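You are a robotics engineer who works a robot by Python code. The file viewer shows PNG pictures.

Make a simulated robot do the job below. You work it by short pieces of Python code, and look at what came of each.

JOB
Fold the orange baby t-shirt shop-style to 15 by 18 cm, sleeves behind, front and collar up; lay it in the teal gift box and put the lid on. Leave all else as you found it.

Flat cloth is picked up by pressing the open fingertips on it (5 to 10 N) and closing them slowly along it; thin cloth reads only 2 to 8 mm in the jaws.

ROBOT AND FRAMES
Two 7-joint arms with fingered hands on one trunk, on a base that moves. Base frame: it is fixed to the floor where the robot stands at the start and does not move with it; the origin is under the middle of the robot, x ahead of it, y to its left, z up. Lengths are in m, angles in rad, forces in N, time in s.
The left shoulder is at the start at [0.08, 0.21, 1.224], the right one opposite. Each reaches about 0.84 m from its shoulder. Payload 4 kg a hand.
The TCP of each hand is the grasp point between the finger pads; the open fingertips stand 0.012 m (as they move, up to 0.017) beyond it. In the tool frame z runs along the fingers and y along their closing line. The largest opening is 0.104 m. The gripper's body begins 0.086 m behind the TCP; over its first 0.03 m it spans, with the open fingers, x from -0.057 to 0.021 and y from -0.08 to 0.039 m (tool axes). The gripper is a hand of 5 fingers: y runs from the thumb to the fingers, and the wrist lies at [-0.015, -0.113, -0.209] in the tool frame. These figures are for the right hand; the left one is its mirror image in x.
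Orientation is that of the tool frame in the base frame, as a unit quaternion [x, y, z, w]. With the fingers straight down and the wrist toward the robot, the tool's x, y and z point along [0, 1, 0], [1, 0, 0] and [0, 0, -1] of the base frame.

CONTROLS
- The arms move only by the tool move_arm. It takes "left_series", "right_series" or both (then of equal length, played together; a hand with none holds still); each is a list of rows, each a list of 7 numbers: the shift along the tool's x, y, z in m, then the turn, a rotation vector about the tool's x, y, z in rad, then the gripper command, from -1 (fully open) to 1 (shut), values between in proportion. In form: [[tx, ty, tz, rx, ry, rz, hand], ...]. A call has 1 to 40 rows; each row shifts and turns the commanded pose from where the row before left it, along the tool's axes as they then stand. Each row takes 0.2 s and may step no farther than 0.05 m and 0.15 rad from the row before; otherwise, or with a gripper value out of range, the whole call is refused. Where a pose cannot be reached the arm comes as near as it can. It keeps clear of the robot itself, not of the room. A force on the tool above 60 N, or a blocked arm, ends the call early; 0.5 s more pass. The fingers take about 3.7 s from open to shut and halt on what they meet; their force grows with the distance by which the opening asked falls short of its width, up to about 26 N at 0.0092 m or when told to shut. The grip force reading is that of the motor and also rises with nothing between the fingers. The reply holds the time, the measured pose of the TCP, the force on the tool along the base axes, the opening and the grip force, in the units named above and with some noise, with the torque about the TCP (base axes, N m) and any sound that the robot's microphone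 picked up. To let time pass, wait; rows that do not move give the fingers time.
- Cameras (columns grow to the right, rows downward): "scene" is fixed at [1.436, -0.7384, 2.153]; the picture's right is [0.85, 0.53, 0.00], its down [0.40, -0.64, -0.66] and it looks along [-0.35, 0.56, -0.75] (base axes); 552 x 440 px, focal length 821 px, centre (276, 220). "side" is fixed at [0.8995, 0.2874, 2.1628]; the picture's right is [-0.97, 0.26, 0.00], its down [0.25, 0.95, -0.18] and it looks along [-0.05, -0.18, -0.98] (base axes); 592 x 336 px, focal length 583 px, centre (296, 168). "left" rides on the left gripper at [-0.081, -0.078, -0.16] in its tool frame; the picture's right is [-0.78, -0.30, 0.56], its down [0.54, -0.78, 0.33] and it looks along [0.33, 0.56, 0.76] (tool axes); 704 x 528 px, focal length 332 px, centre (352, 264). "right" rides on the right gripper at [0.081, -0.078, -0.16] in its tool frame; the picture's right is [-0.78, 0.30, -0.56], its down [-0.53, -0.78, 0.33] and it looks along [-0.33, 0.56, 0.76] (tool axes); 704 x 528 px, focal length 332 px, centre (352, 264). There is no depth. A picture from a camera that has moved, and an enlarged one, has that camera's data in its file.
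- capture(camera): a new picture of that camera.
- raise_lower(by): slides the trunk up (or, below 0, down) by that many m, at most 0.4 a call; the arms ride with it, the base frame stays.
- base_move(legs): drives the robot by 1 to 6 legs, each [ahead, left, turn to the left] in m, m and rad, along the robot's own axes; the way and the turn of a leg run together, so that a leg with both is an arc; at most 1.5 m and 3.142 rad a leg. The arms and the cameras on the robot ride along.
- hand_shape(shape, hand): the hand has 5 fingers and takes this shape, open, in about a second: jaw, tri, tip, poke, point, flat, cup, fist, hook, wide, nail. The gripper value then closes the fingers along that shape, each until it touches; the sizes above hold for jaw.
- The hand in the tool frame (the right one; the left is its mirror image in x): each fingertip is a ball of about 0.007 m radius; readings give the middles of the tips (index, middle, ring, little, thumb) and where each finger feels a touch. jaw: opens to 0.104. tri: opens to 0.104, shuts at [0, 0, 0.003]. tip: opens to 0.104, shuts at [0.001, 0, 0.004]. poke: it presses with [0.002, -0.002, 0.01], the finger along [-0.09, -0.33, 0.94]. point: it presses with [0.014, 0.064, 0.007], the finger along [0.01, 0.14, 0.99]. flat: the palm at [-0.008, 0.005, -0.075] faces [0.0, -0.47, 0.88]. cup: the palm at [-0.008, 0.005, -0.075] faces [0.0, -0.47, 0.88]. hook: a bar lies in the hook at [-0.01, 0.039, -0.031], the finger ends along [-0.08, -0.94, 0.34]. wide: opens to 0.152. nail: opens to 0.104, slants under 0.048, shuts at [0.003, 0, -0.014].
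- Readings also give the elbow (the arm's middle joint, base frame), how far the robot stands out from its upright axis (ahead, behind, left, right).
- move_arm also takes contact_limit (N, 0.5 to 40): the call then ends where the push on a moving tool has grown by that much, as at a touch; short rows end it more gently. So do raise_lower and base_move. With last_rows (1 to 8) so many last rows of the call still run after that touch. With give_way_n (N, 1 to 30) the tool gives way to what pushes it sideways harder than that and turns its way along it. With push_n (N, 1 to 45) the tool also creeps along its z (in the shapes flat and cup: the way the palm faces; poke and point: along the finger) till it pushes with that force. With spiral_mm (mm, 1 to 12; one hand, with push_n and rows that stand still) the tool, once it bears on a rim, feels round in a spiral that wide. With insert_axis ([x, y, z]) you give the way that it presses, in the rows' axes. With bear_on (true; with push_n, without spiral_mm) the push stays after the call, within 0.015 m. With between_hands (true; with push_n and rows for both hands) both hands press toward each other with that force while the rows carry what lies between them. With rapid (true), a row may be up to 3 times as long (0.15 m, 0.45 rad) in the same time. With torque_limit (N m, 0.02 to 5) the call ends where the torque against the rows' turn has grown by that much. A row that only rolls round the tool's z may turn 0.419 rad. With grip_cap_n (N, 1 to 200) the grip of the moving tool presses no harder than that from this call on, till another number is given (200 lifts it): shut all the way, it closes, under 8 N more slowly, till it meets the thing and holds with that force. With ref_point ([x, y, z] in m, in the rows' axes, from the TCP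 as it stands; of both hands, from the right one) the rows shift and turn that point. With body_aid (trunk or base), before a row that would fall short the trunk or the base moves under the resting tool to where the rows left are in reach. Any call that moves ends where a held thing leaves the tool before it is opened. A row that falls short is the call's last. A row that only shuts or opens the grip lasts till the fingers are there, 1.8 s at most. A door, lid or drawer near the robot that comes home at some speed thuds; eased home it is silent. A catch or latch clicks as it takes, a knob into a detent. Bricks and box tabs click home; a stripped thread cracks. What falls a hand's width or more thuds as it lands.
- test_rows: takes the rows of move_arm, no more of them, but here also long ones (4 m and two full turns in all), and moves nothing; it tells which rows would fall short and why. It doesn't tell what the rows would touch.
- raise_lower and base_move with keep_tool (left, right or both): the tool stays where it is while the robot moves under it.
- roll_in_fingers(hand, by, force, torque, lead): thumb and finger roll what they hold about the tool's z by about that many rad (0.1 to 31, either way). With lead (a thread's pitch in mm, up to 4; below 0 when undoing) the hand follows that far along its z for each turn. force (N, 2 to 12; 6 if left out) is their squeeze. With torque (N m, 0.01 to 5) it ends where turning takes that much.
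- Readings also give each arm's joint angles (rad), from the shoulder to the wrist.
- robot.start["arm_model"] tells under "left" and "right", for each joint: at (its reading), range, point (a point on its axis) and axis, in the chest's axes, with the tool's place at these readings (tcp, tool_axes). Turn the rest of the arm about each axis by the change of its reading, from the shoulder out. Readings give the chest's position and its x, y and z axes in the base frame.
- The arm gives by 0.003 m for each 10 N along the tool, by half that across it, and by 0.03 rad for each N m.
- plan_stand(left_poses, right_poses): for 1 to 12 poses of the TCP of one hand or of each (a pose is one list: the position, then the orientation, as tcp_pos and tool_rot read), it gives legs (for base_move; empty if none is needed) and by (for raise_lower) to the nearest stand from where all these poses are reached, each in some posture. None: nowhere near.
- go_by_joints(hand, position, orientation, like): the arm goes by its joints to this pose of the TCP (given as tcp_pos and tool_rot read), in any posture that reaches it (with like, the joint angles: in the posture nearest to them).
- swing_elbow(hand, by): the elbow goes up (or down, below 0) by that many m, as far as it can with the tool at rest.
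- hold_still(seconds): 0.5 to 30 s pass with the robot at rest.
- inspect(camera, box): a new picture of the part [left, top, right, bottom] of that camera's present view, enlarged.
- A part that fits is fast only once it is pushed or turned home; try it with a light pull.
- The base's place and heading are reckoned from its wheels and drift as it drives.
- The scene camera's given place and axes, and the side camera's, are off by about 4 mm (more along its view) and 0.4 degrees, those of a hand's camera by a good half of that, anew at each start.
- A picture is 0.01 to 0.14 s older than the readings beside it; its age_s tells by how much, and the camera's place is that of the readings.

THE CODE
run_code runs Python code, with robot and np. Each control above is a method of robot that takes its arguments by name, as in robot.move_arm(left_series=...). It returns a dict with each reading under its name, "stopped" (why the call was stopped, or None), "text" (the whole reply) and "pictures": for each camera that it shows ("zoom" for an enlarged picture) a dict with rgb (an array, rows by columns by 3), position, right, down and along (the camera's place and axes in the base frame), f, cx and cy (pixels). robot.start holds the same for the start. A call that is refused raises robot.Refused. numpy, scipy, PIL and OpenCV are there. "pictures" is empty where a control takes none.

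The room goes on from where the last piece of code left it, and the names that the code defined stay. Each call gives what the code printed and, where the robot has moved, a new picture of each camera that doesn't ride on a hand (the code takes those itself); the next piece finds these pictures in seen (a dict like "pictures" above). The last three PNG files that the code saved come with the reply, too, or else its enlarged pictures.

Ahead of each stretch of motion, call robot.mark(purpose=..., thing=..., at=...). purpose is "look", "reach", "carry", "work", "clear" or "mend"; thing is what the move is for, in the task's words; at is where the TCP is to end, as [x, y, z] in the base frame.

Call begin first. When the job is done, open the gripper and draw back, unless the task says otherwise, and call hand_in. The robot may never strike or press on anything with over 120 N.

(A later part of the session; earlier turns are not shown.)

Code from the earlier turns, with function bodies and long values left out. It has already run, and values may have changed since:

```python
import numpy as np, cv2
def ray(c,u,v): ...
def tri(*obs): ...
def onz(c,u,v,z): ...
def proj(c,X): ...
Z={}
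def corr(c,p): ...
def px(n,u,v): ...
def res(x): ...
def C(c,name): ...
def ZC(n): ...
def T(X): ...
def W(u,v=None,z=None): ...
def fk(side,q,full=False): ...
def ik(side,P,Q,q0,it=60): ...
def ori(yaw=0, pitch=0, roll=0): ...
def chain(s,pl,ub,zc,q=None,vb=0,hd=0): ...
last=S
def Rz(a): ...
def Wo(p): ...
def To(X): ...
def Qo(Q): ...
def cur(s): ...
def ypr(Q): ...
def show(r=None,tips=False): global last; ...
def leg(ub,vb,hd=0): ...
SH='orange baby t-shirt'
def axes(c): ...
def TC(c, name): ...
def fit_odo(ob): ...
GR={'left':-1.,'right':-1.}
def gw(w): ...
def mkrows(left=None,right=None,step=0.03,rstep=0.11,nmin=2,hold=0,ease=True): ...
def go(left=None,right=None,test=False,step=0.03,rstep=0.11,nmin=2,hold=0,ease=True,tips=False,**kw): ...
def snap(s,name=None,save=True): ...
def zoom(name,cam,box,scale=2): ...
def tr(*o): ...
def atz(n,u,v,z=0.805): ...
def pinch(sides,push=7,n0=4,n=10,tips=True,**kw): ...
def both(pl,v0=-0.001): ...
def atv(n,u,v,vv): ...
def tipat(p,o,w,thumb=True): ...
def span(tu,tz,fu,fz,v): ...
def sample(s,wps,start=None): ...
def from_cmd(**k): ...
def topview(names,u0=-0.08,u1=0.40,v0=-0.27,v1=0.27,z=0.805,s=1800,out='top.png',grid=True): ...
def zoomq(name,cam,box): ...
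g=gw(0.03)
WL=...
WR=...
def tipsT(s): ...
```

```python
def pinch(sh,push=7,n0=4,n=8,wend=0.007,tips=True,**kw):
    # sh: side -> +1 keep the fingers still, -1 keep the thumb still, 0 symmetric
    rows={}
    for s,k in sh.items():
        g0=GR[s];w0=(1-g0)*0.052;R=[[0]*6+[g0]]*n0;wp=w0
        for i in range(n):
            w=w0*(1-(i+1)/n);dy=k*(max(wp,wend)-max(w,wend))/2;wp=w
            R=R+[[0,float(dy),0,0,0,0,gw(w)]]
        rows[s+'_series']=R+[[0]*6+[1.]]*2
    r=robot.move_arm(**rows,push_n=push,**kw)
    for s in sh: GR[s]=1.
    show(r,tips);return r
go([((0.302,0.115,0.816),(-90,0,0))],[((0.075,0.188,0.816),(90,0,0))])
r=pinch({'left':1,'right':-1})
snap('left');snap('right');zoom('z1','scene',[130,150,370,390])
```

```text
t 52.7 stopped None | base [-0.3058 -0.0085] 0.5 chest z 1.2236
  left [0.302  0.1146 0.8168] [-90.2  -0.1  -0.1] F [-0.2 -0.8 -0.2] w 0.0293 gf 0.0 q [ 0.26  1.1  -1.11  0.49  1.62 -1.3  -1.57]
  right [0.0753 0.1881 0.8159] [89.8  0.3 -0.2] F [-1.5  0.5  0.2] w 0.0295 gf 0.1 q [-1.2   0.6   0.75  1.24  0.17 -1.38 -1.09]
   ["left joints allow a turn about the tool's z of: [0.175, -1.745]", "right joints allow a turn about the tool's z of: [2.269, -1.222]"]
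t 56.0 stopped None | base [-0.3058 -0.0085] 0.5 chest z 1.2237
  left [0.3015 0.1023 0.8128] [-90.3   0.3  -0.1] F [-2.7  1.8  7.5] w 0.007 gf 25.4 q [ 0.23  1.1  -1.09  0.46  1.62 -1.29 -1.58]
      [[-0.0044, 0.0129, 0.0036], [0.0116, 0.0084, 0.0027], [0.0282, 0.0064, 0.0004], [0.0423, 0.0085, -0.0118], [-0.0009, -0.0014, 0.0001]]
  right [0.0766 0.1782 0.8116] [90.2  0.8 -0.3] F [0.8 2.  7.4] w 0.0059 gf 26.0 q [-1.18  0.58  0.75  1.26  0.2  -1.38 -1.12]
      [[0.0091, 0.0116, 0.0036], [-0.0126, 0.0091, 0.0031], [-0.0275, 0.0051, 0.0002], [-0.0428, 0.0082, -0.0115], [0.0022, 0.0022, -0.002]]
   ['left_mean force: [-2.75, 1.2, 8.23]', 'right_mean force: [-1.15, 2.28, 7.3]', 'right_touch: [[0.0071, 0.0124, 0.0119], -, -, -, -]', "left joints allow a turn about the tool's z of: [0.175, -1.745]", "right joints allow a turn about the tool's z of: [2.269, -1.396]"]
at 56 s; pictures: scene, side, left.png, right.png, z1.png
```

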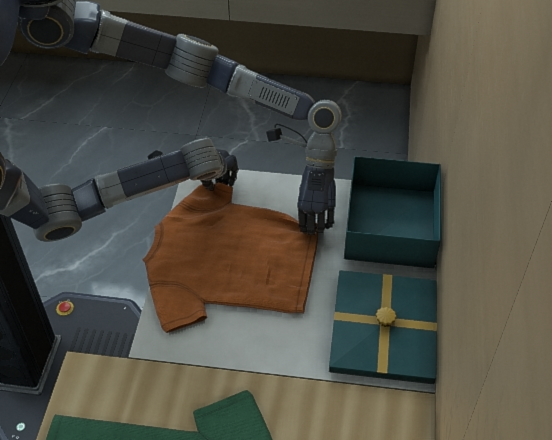

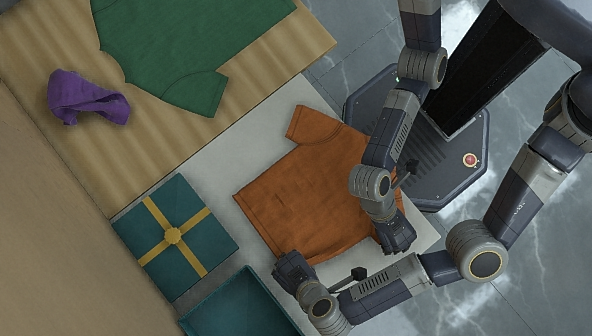

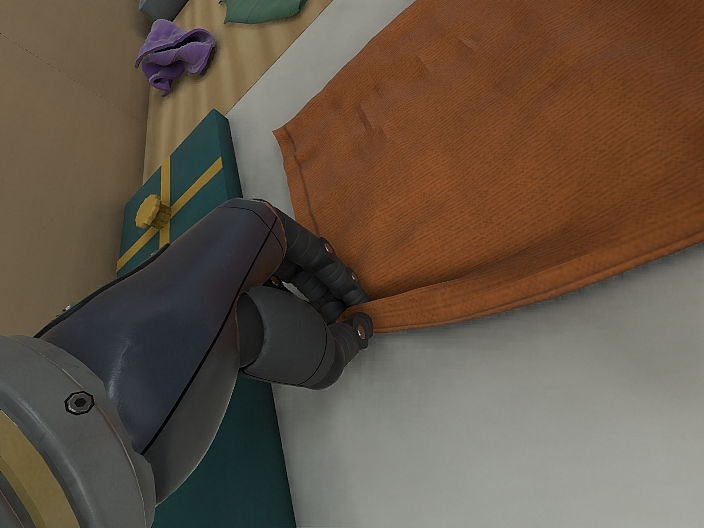

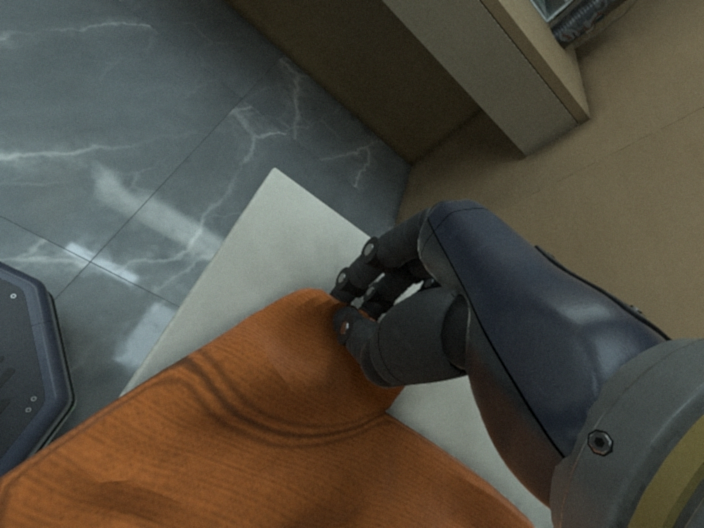

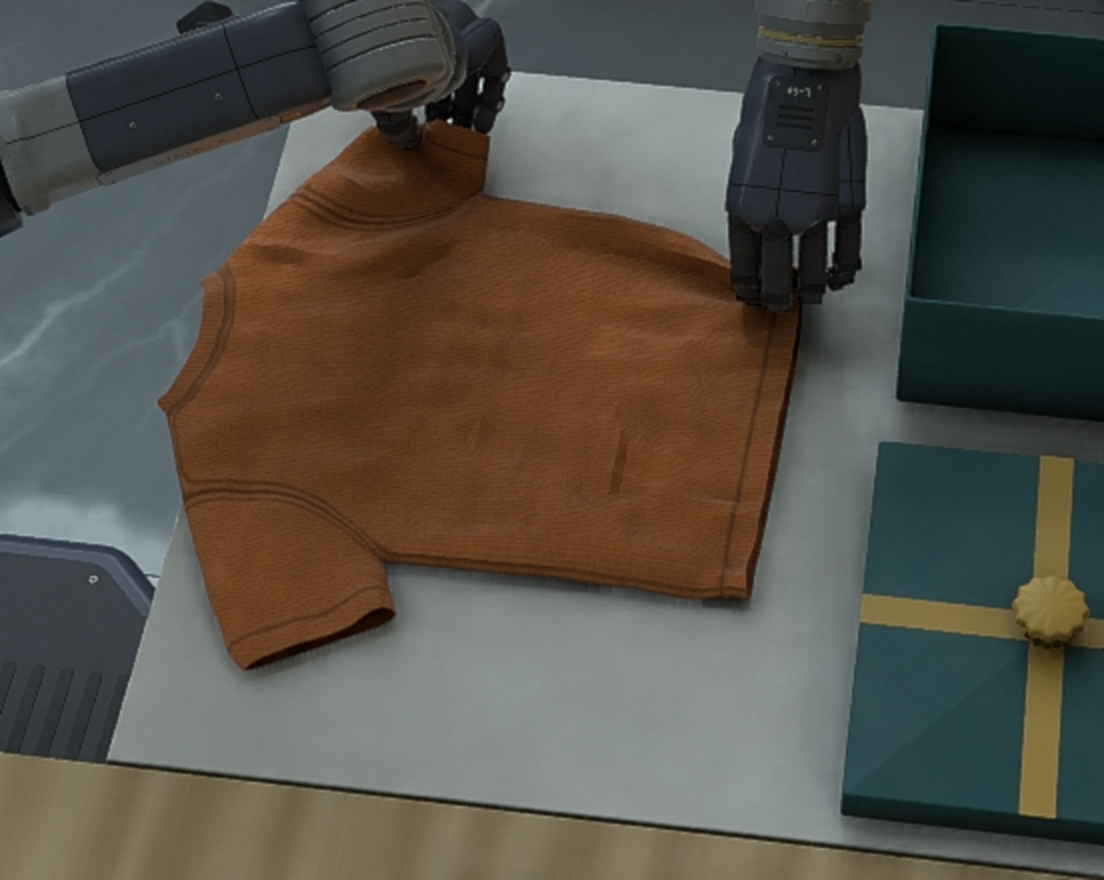

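```python
zoom('zr','right',[260,230,440,420],1);zoom('zs','scene',[185,160,255,225],1)
for k,p in dict(slvR=(247,668),cuffR=(396,613),armR=(387,561),colR=(158,403),colL=(203,283),hemR=(750,598),armL=(483,195),sideR=(600,581)).items(): print(k,atz('z1',*p))
topview(['z1'],out='top1.png')
```

```text
slvR [ 0.0608 -0.198   0.805 ]
cuffR [ 0.1323 -0.1531  0.805 ]
armR [ 0.121  -0.1204  0.805 ]
colR [-0.0287 -0.0305  0.805 ]
colL [-0.024   0.0604  0.805 ]
hemR [ 0.3195 -0.118   0.805 ]
armL [0.1271 0.151  0.805 ]
sideR [ 0.2378 -0.1179  0.805 ]
at 56 s; pictures: zr.png, zs.png, top1.png
```

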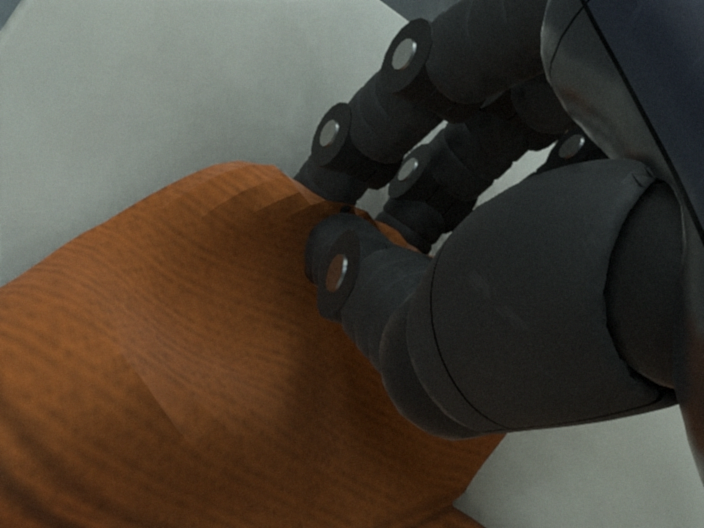

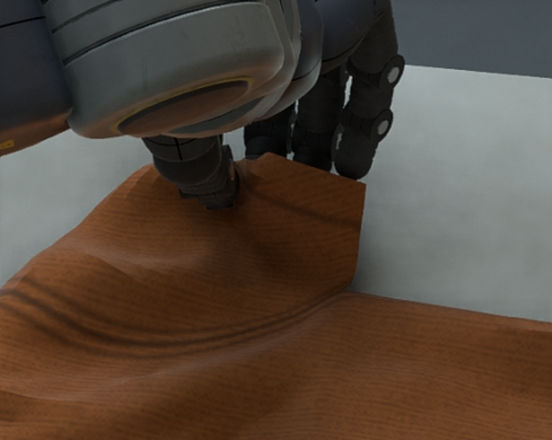

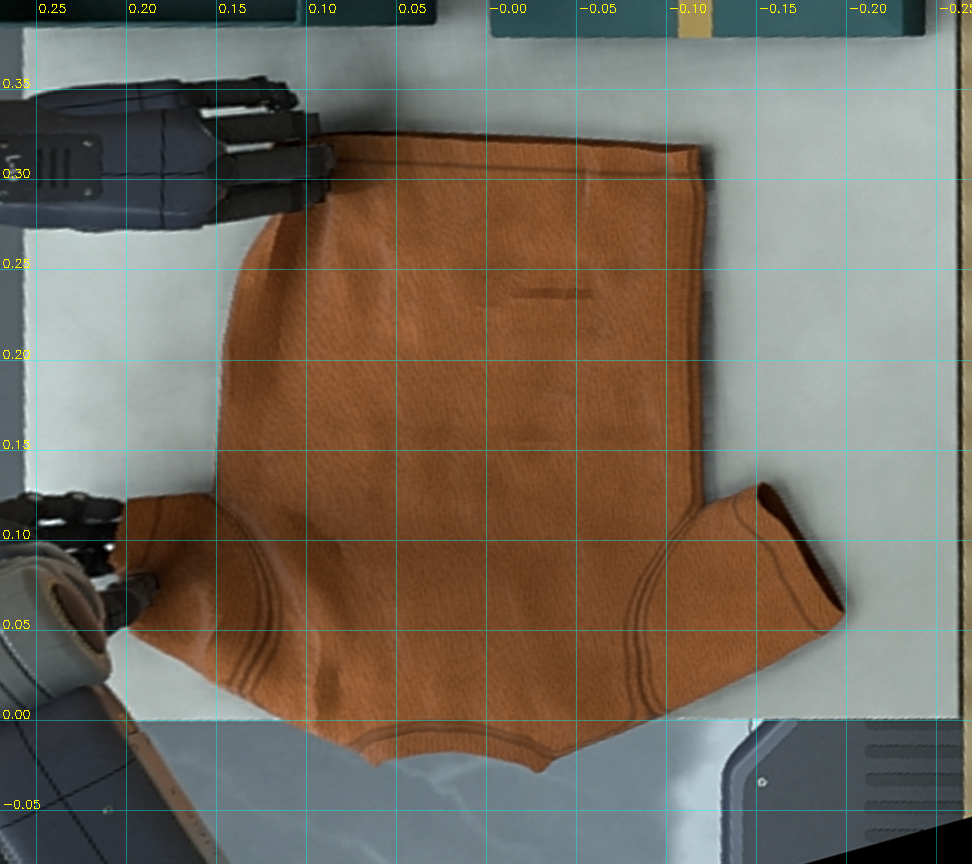

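```python
WL=[((0.3015,0.098,0.826),(-90,-8,0)),((0.3015,0.090,0.834),(-90,-15,0)),((0.3015,0.080,0.837),(-90,-22,0))]
WR=[((0.076,0.160,0.85),(90,3,0)),((0.075,0.122,0.884),(90,8,0)),((0.075,0.07,0.892),(90,14,0))]
WL2=[((0.3015,0.070,0.835),(-90,-29,0)),((0.3015,0.062,0.830),(-90,-35,0))]
WR2=[((0.075,0.03,0.872),(90,22,0)),((0.075,-0.005,0.835),(90,30,0))]
go(WL+WL2,WR+WR2,test=True,step=0.016,rstep=0.06)
robot.mark(purpose='work',thing=SH,at=Wo([0.075,-0.005,0.835]).tolist())
r=go(WL,WR,step=0.016,rstep=0.06,tips=True)
snap('left');snap('right');zoom('z1','scene',[130,150,370,390])
```

```text
18 rows every row is in reach
left fingertips at the last pose, as now bent (base frame): [[0.902, 0.221, 0.815], [0.915, 0.23, 0.819], [0.93, 0.238, 0.822], [0.946, 0.235, 0.831], [0.901, 0.231, 0.827]]
right fingertips at the last pose, as now bent (base frame): [[0.708, 0.082, 0.833], [0.728, 0.088, 0.833], [0.745, 0.091, 0.834], [0.76, 0.093, 0.846], [0.719, 0.075, 0.834]]
t 59.6 stopped None | base [-0.3058 -0.0085] 0.5 chest z 1.2237
  left [0.3022 0.0807 0.8329] [-89.8 -22.    0.4] F [-0.1 -1.6  0.1] w 0.0025 gf 25.6 q [ 0.09  1.2  -1.27  0.56  1.37 -1.3  -1.18]
      [[-0.0012, 0.0141, 0.0051], [0.011, 0.0073, 0.003], [0.0279, 0.004, 0.0], [0.0433, 0.0061, -0.0123], [-0.0025, 0.0005, -0.0001]]
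  right [0.0738 0.0684 0.8876] [90.  13.3  0.3] F [-1.1 -0.4 -0.8] w 0.0011 gf 26.0 q [-1.1   0.4   0.93  1.7   0.55 -1.72 -1.23]
      [[0.0068, 0.0093, 0.0054], [-0.012, 0.0116, 0.0045], [-0.0279, 0.0035, 0.0007], [-0.0431, 0.0037, -0.0122], [-0.002, 0.0046, -0.0026]]
   ["left joints allow a turn about the tool's z of: [0.175, -2.269]", "right joints allow a turn about the tool's z of: [3.316, -2.269]"]
at 60 s; pictures: scene, side, left.png, right.png, z1.png
```

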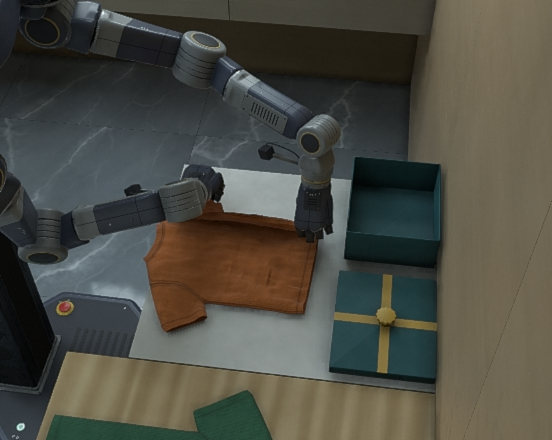

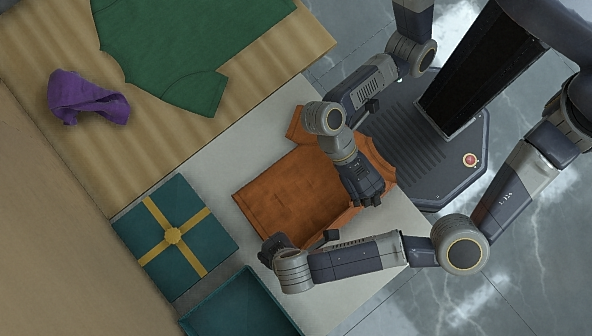

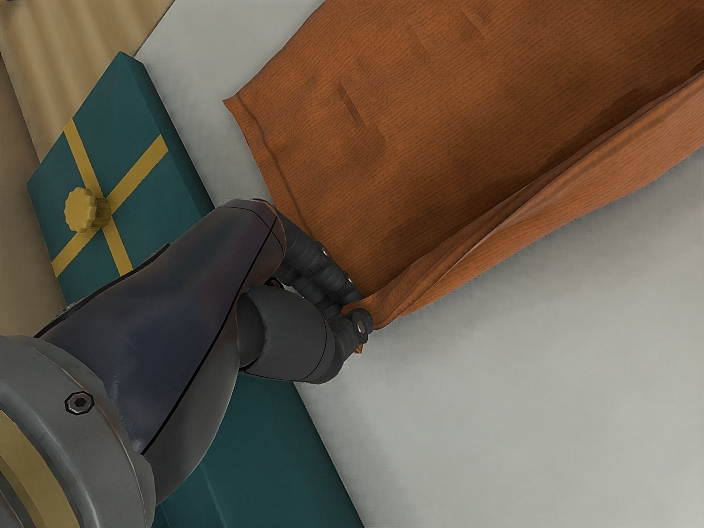

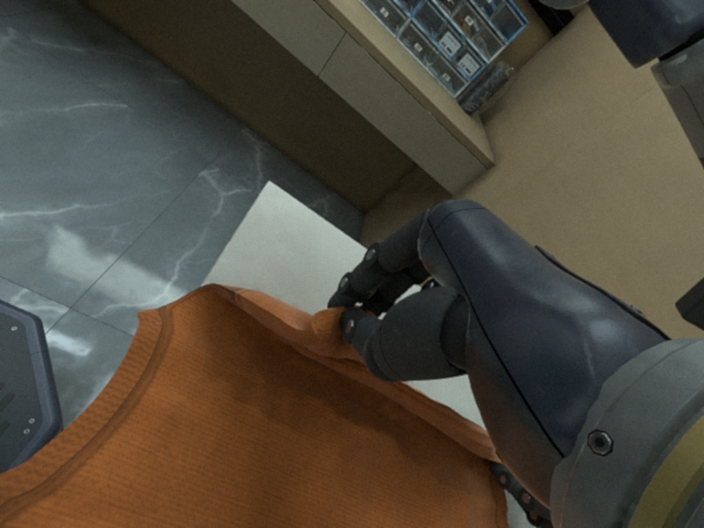

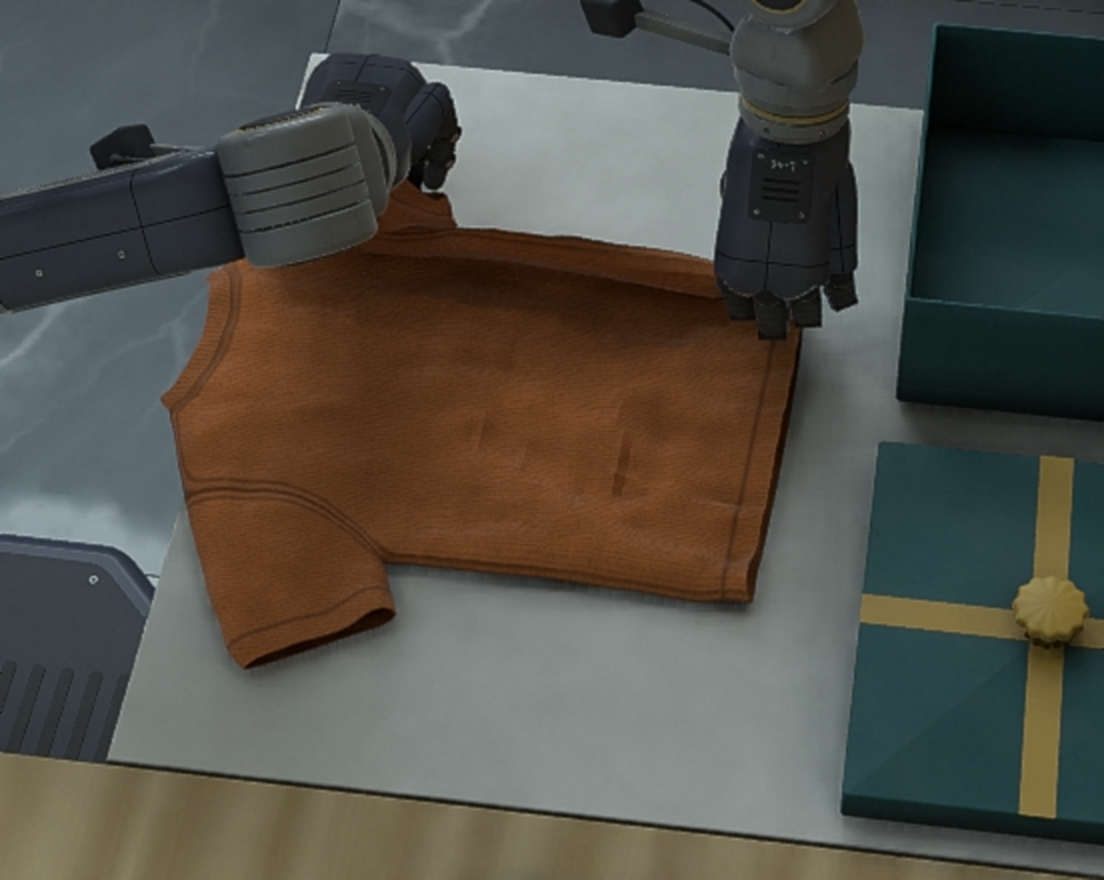

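```python
WL2=[((0.3015,0.069,0.833),(-90,-29,0)),((0.3015,0.060,0.829),(-90,-35,0))]
WR2=[((0.075,0.03,0.872),(90,22,0)),((0.075,-0.005,0.835),(90,30,0))]
r=go(WL2,WR2,step=0.016,rstep=0.06,tips=True)
snap('left');snap('right');zoomq('z1','scene',[130,150,370,390]);zoomq('zd','side',[190,90,450,330]);topview(['z1','zd'],v0=-0.21,v1=0.16,s=1600,z=0.808)
```

```text
t 61.8 stopped None | base [-0.3058 -0.0085] 0.5 chest z 1.2237
  left [0.3013 0.0597 0.8288] [-89.9 -35.4  -0. ] F [-0.2 -1.7  1.1] w 0.0025 gf 26.0 q [-0.15  1.26 -1.34  0.33  1.28 -1.33 -1.1 ]
      [[-0.0012, 0.0141, 0.0051], [0.011, 0.0073, 0.003], [0.0279, 0.004, 0.0], [0.0433, 0.0061, -0.0123], [-0.0024, 0.001, -0.0001]]
  right [ 0.0754 -0.0052  0.8345] [90.2 30.  -0.1] F [-0.6 -0.4 -1.6] w 0.0011 gf 26.4 q [-0.98  0.19  1.12  1.53  1.   -1.71 -1.59]
      [[0.0068, 0.0093, 0.0054], [-0.0131, 0.0118, 0.005], [-0.0279, 0.0035, 0.0007], [-0.0431, 0.0037, -0.0122], [-0.002, 0.0046, -0.0026]]
   ["left joints allow a turn about the tool's z of: [0.0, -2.269]", "right joints allow a turn about the tool's z of: [3.142, -2.443]"]
at 62 s; pictures: scene, side, left.png, right.png, top.png
```

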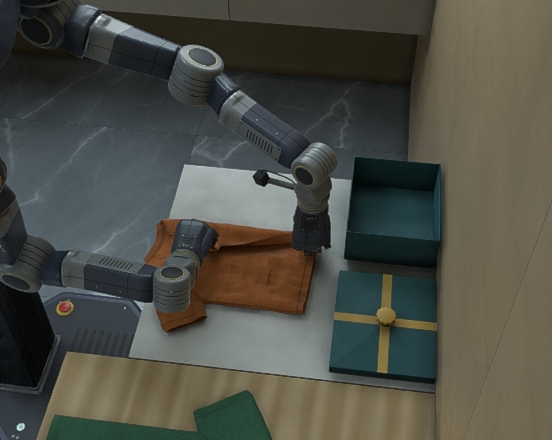

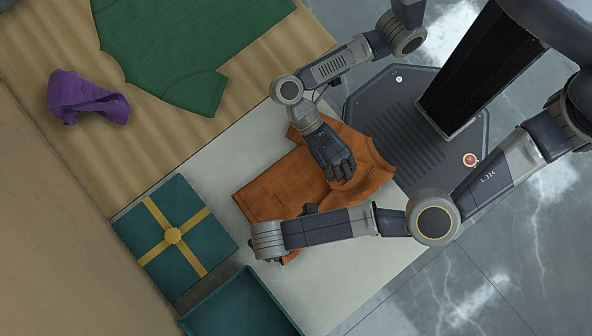

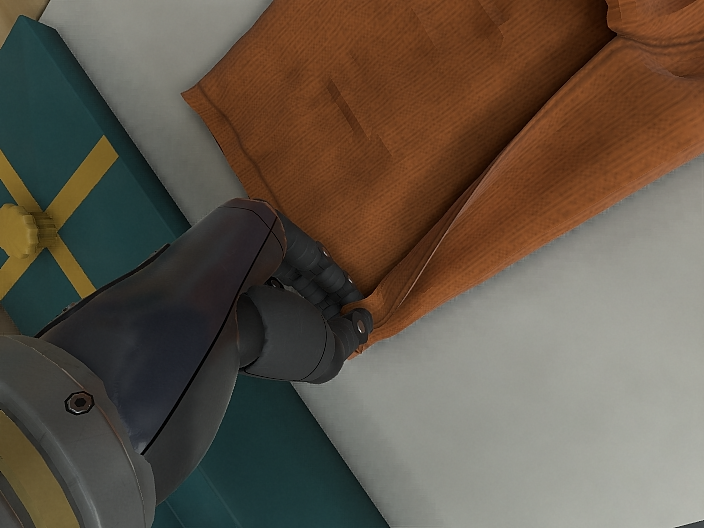

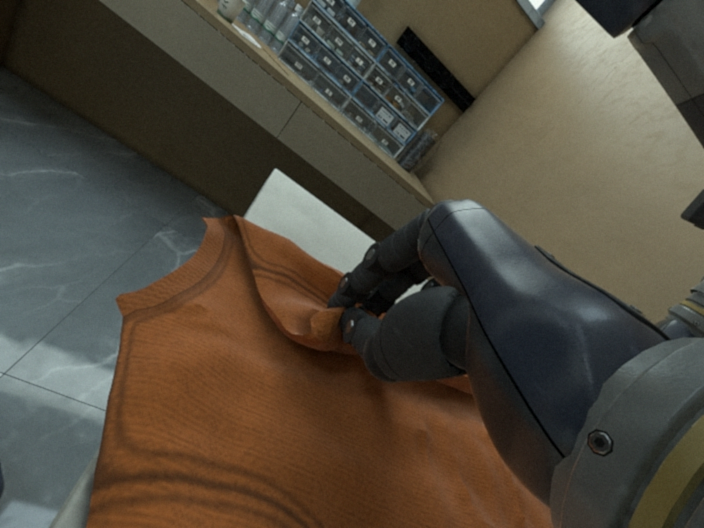

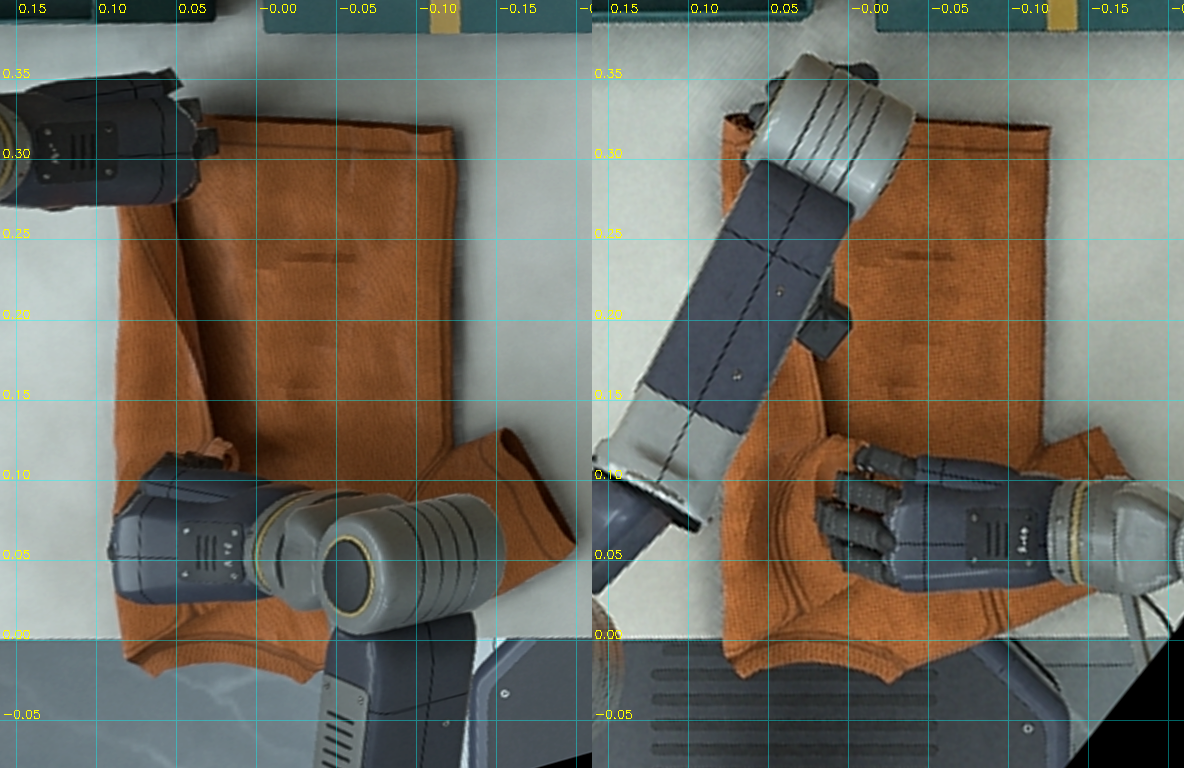

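```python
print([atz('left',*p,0.808) for p in [(400,332),(520,262),(703,155)]],TC(Z['left'],'left')['position'])
r=go([((0.3015,0.061,0.826),(-90,-35,0))],[((0.075,0.015,0.824),(90,30,0))],step=0.008)
snap('left');snap('right');zoomq('z1','scene',[130,150,370,390]);zoomq('zd','side',[190,90,450,330]);topview(['z1','zd'],v0=-0.21,v1=0.16,s=1600,z=0.808)
```

```text
[array([0.291, 0.08 , 0.808]), array([0.2109, 0.0787, 0.808 ]), array([0.1221, 0.0772, 0.808 ])] [0.2216 0.0303 1.0048]
t 63.5 stopped None | base [-0.3058 -0.0085] 0.5 chest z 1.2239
  left [0.301  0.0607 0.8259] [-89.9 -34.7  -0.1] F [-0.3 -2.3  1.6] w 0.0025 gf 26.1 q [-0.14  1.25 -1.34  0.34  1.28 -1.32 -1.1 ]
  right [0.0752 0.0154 0.8242] [89.7 30.  -0.1] F [-0.8 -1.  -0.3] w 0.0011 gf 25.9 q [-1.07  0.19  1.15  1.5   1.   -1.63 -1.59]
   ["left joints allow a turn about the tool's z of: [0.0, -2.269]", "right joints allow a turn about the tool's z of: [3.142, -2.269]"]
at 64 s; pictures: scene, side, left.png, right.png, top.png
```

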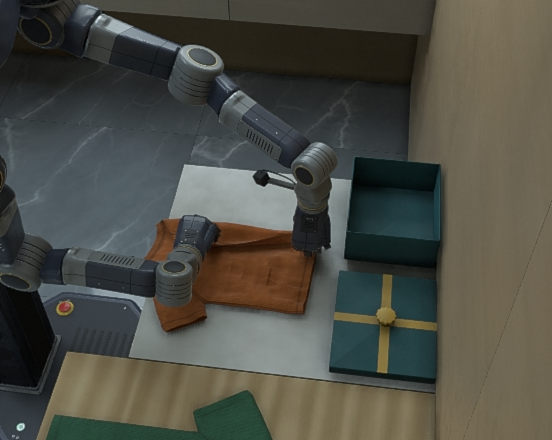

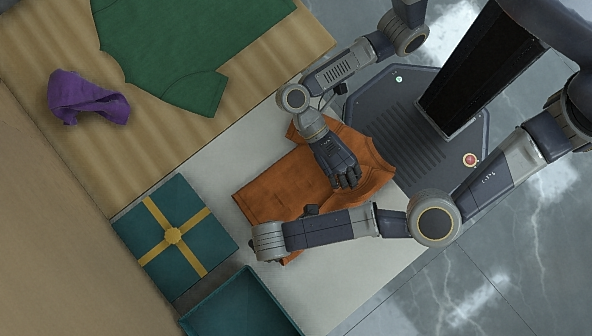

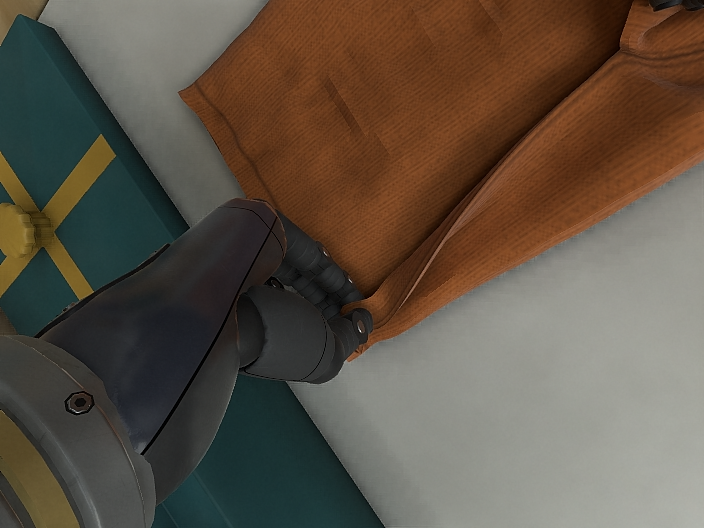

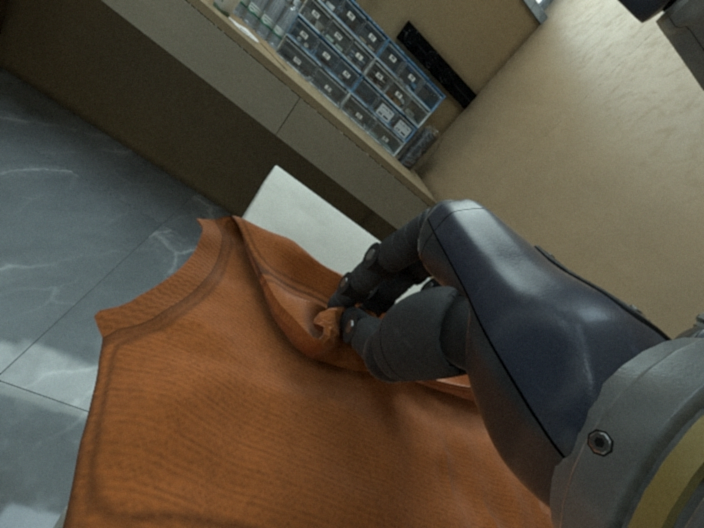

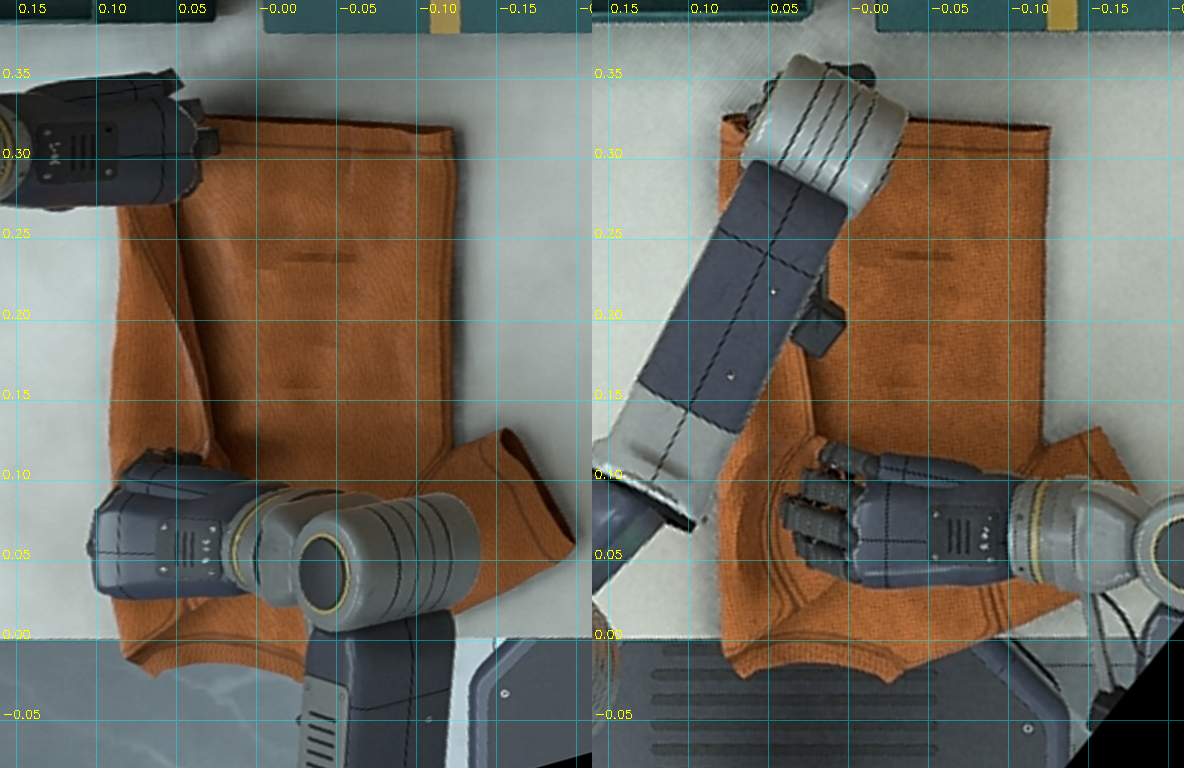

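```python
robot.mark(purpose='mend',thing=SH,at=Wo([0.075,0.017,0.826]).tolist())
r=go(None,[((0.075,0.05,0.868),(90,22,0)),((0.075,0.09,0.882),(90,14,0)),((0.075,0.112,0.872),(90,10,0))],step=0.018,rstep=0.07)
snap('left');snap('right');zoomq('z1','scene',[130,150,370,390]);zoomq('zd','side',[190,90,450,330]);topview(['z1','zd'],v0=-0.21,v1=0.16,s=1600,z=0.808)
print([atz('left',*p,0.808) for p in [(400,332),(520,262),(703,155)]])
```

```text
t 65.7 stopped None | base [-0.3058 -0.0085] 0.5 chest z 1.2235
  left [0.3011 0.0612 0.8259] [-89.9 -34.7  -0.1] F [-0.3 -2.3  1.6] w 0.0025 gf 25.7 q [-0.14  1.25 -1.34  0.34  1.28 -1.33 -1.1 ]
  right [0.0747 0.1125 0.8721] [90.3 10.2  0.1] F [-0.8 -0.7  0.1] w 0.0011 gf 25.9 q [-1.16  0.46  0.87  1.59  0.43 -1.61 -1.18]
   ["right joints allow a turn about the tool's z of: [2.094, -0.873]"]
[array([0.2896, 0.0806, 0.808 ]), array([0.2108, 0.0793, 0.808 ]), array([0.1234, 0.0778, 0.808 ])]
at 66 s; pictures: scene, side, left.png, right.png, top.png
```

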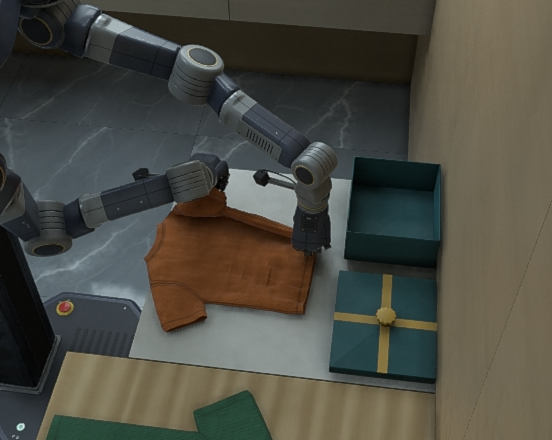

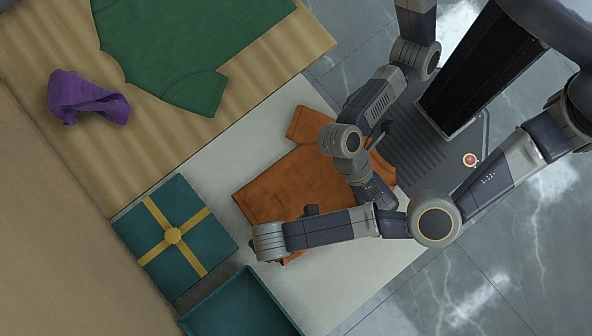

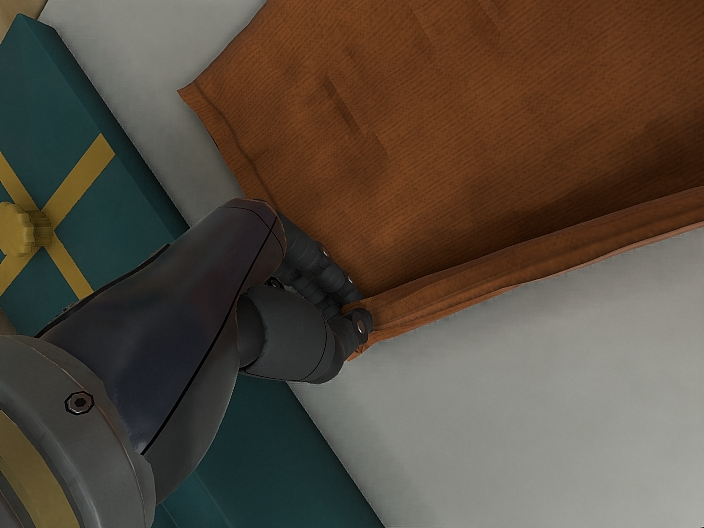

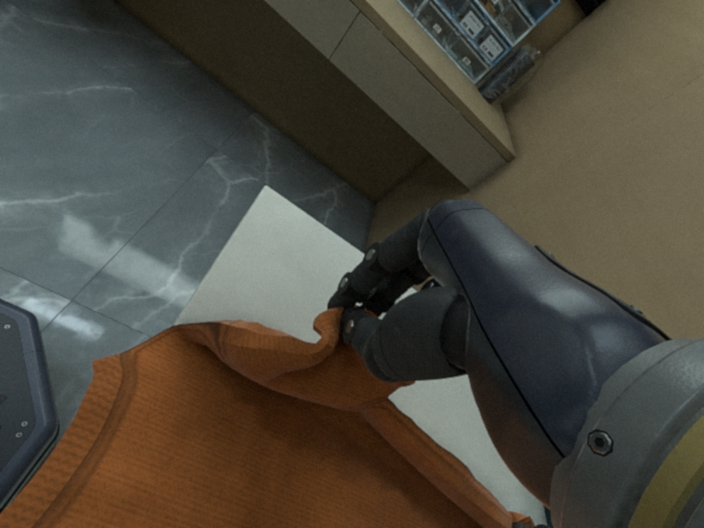

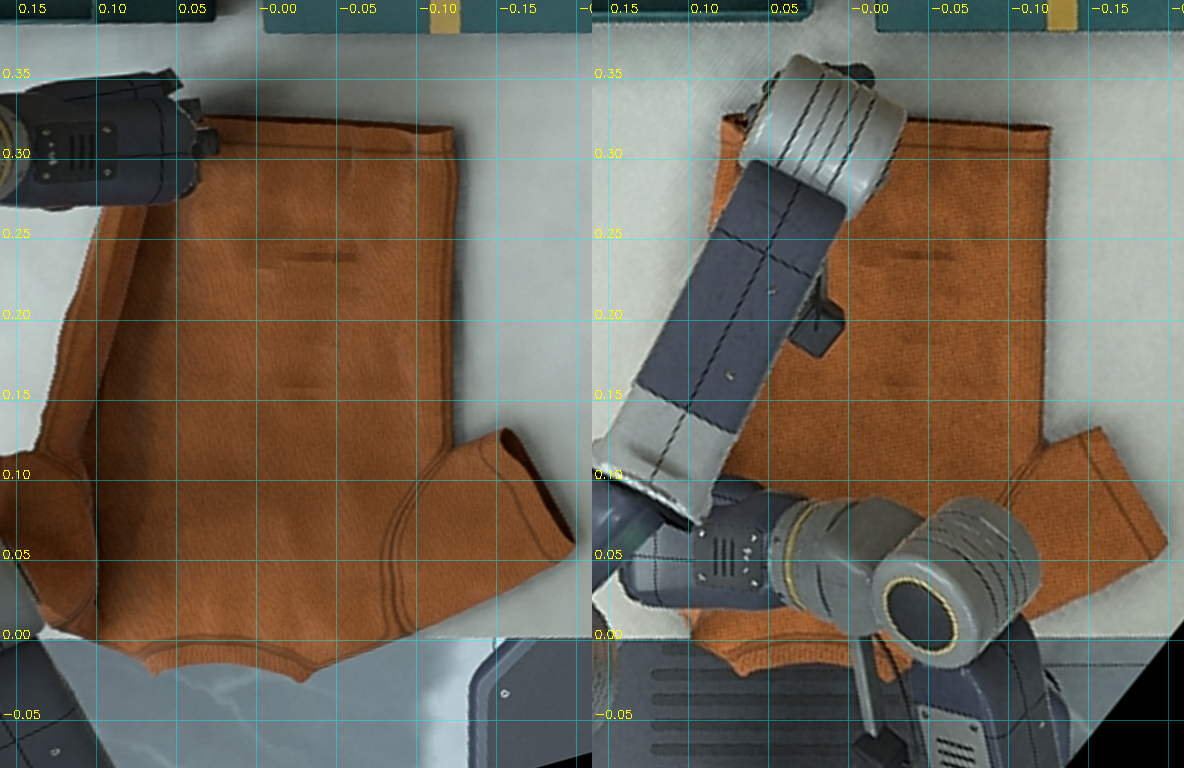

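```python
robot.mark(purpose='work',thing=SH,at=Wo([0.075,0.022,0.828]).tolist())
r=go(None,[((0.075,0.08,0.868),(90,16,0)),((0.075,0.046,0.852),(90,24,0)),((0.075,0.022,0.829),(90,30,0))],step=0.016,rstep=0.07)
snap('left');snap('right');zoomq('z1','scene',[130,150,370,390]);zoomq('zd','side',[190,90,450,330]);topview(['z1','zd'],v0=-0.21,v1=0.16,s=1600,z=0.808)
```

```text
t 68.4 stopped None | base [-0.3058 -0.0085] 0.5 chest z 1.2235
  left [0.3011 0.0607 0.8259] [-89.9 -34.7  -0.1] F [-0.1 -2.2  1.6] w 0.0025 gf 26.1 q [-0.14  1.25 -1.34  0.34  1.28 -1.33 -1.1 ]
  right [0.0742 0.0218 0.8294] [90.  29.9 -0.2] F [-0.1 -2.  -1.9] w 0.0011 gf 26.1 q [-1.04  0.18  1.09  1.52  1.01 -1.61 -1.56]
   ["right joints allow a turn about the tool's z of: [3.142, -2.269]"]
at 68 s; pictures: scene, side, left.png, right.png, top.png
```

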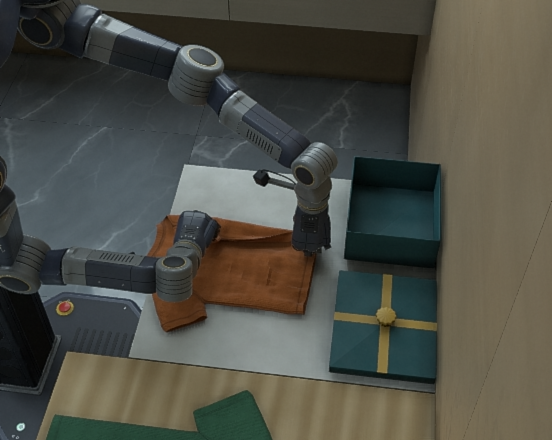

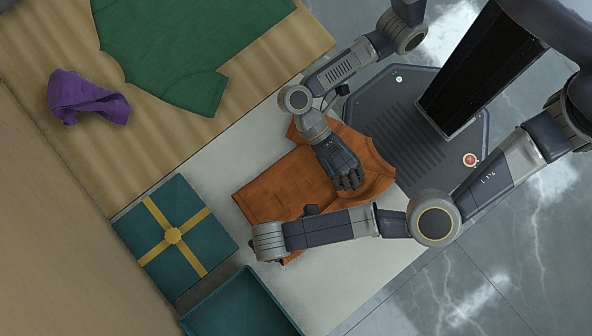

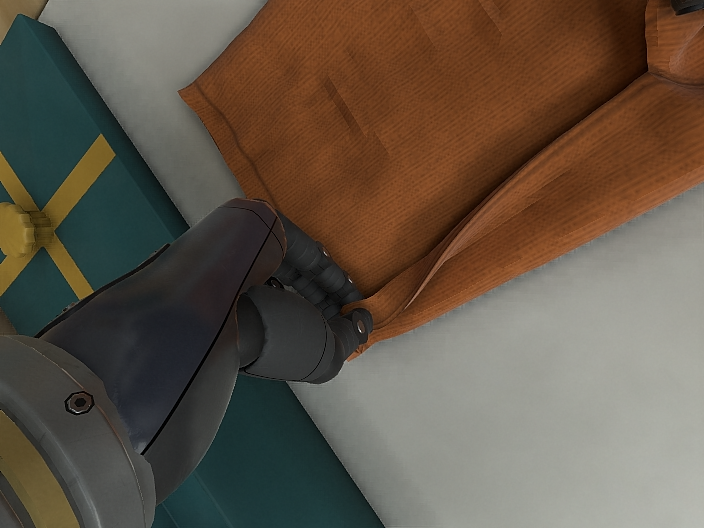

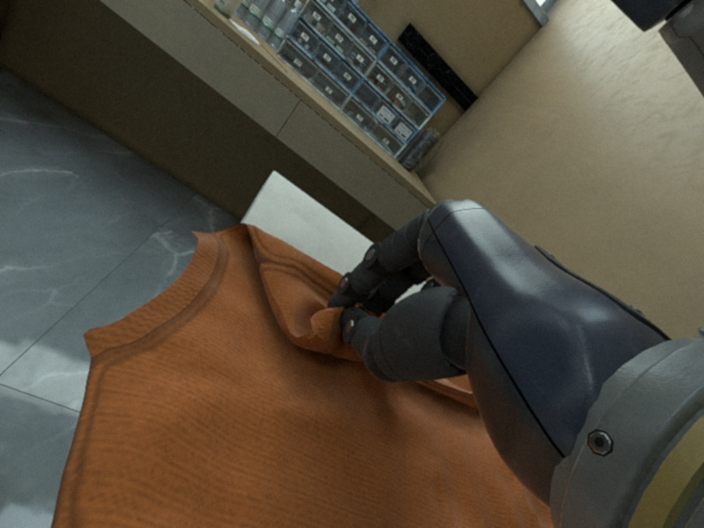

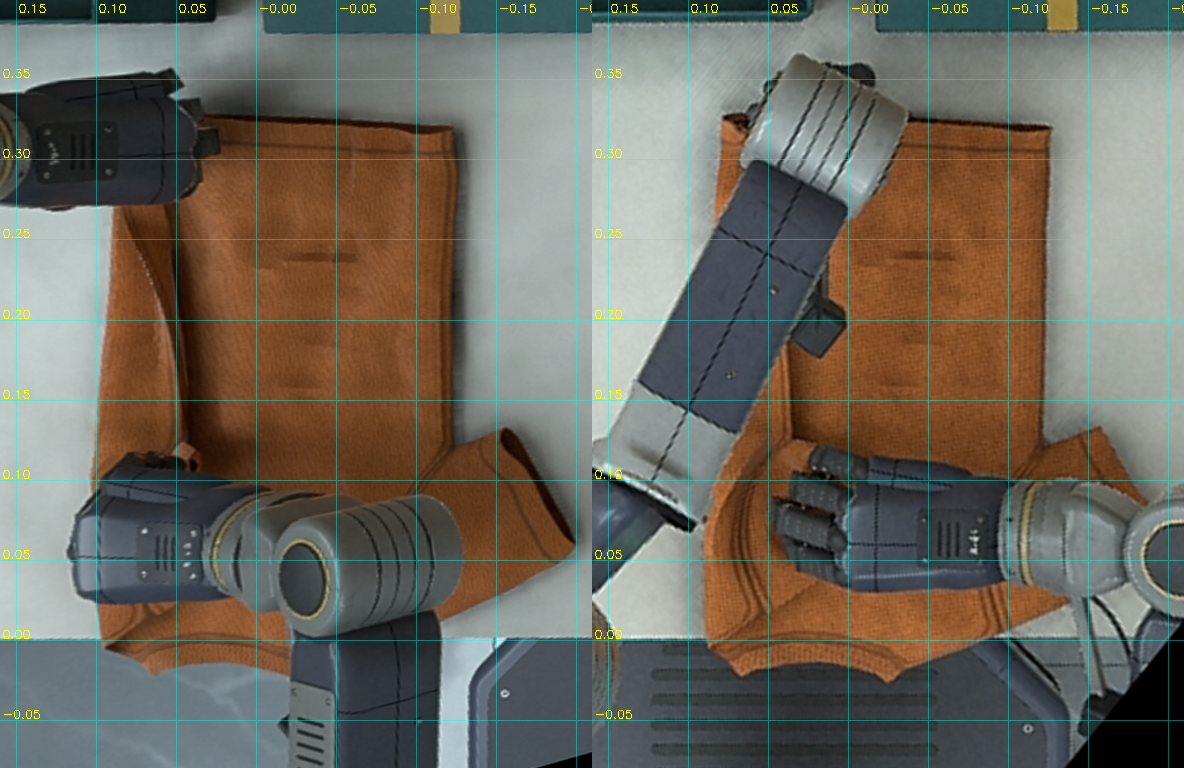

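```python
robot.mark(purpose='clear',thing=SH,at=Wo([0.301,0.04,0.83]).tolist())
GR['left']=GR['right']=gw(0.006)
WL=[tipat((0.301,0.062,0.832),(-90,-10,0),0.038)]
WR=[tipat((0.075,0.030,0.836),(90,10,0),0.038,thumb=False)]
r=go(WL,WR,nmin=7,ease=False,rstep=0.075)
snap('left');snap('right');zoomq('z1','scene',[130,150,370,390]);zoomq('zd','side',[190,90,450,330]);topview(['z1','zd'],v0=-0.21,v1=0.16,s=1600,z=0.808)
```

```text
t 70.3 stopped None | base [-0.3058 -0.0085] 0.5 chest z 1.2237
  left [0.3014 0.0364 0.8303] [-90.3 -10.3  -0.5] F [ 0.3 -1.1  0.6] w 0.0355 gf 0.1 q [ 0.06  1.17 -1.17  0.51  1.49 -1.25 -1.28]
  right [0.0756 0.0042 0.8349] [89.8  9.9  0.1] F [-0.1 -0.7 -1. ] w 0.038 gf 0.1 q [-1.04  0.27  0.98  1.66  0.6  -1.71 -1.37]
   ["left joints allow a turn about the tool's z of: [0.175, -2.793]", "right joints allow a turn about the tool's z of: [4.712, -0.524]"]
at 70 s; pictures: scene, side, left.png, right.png, top.png
```

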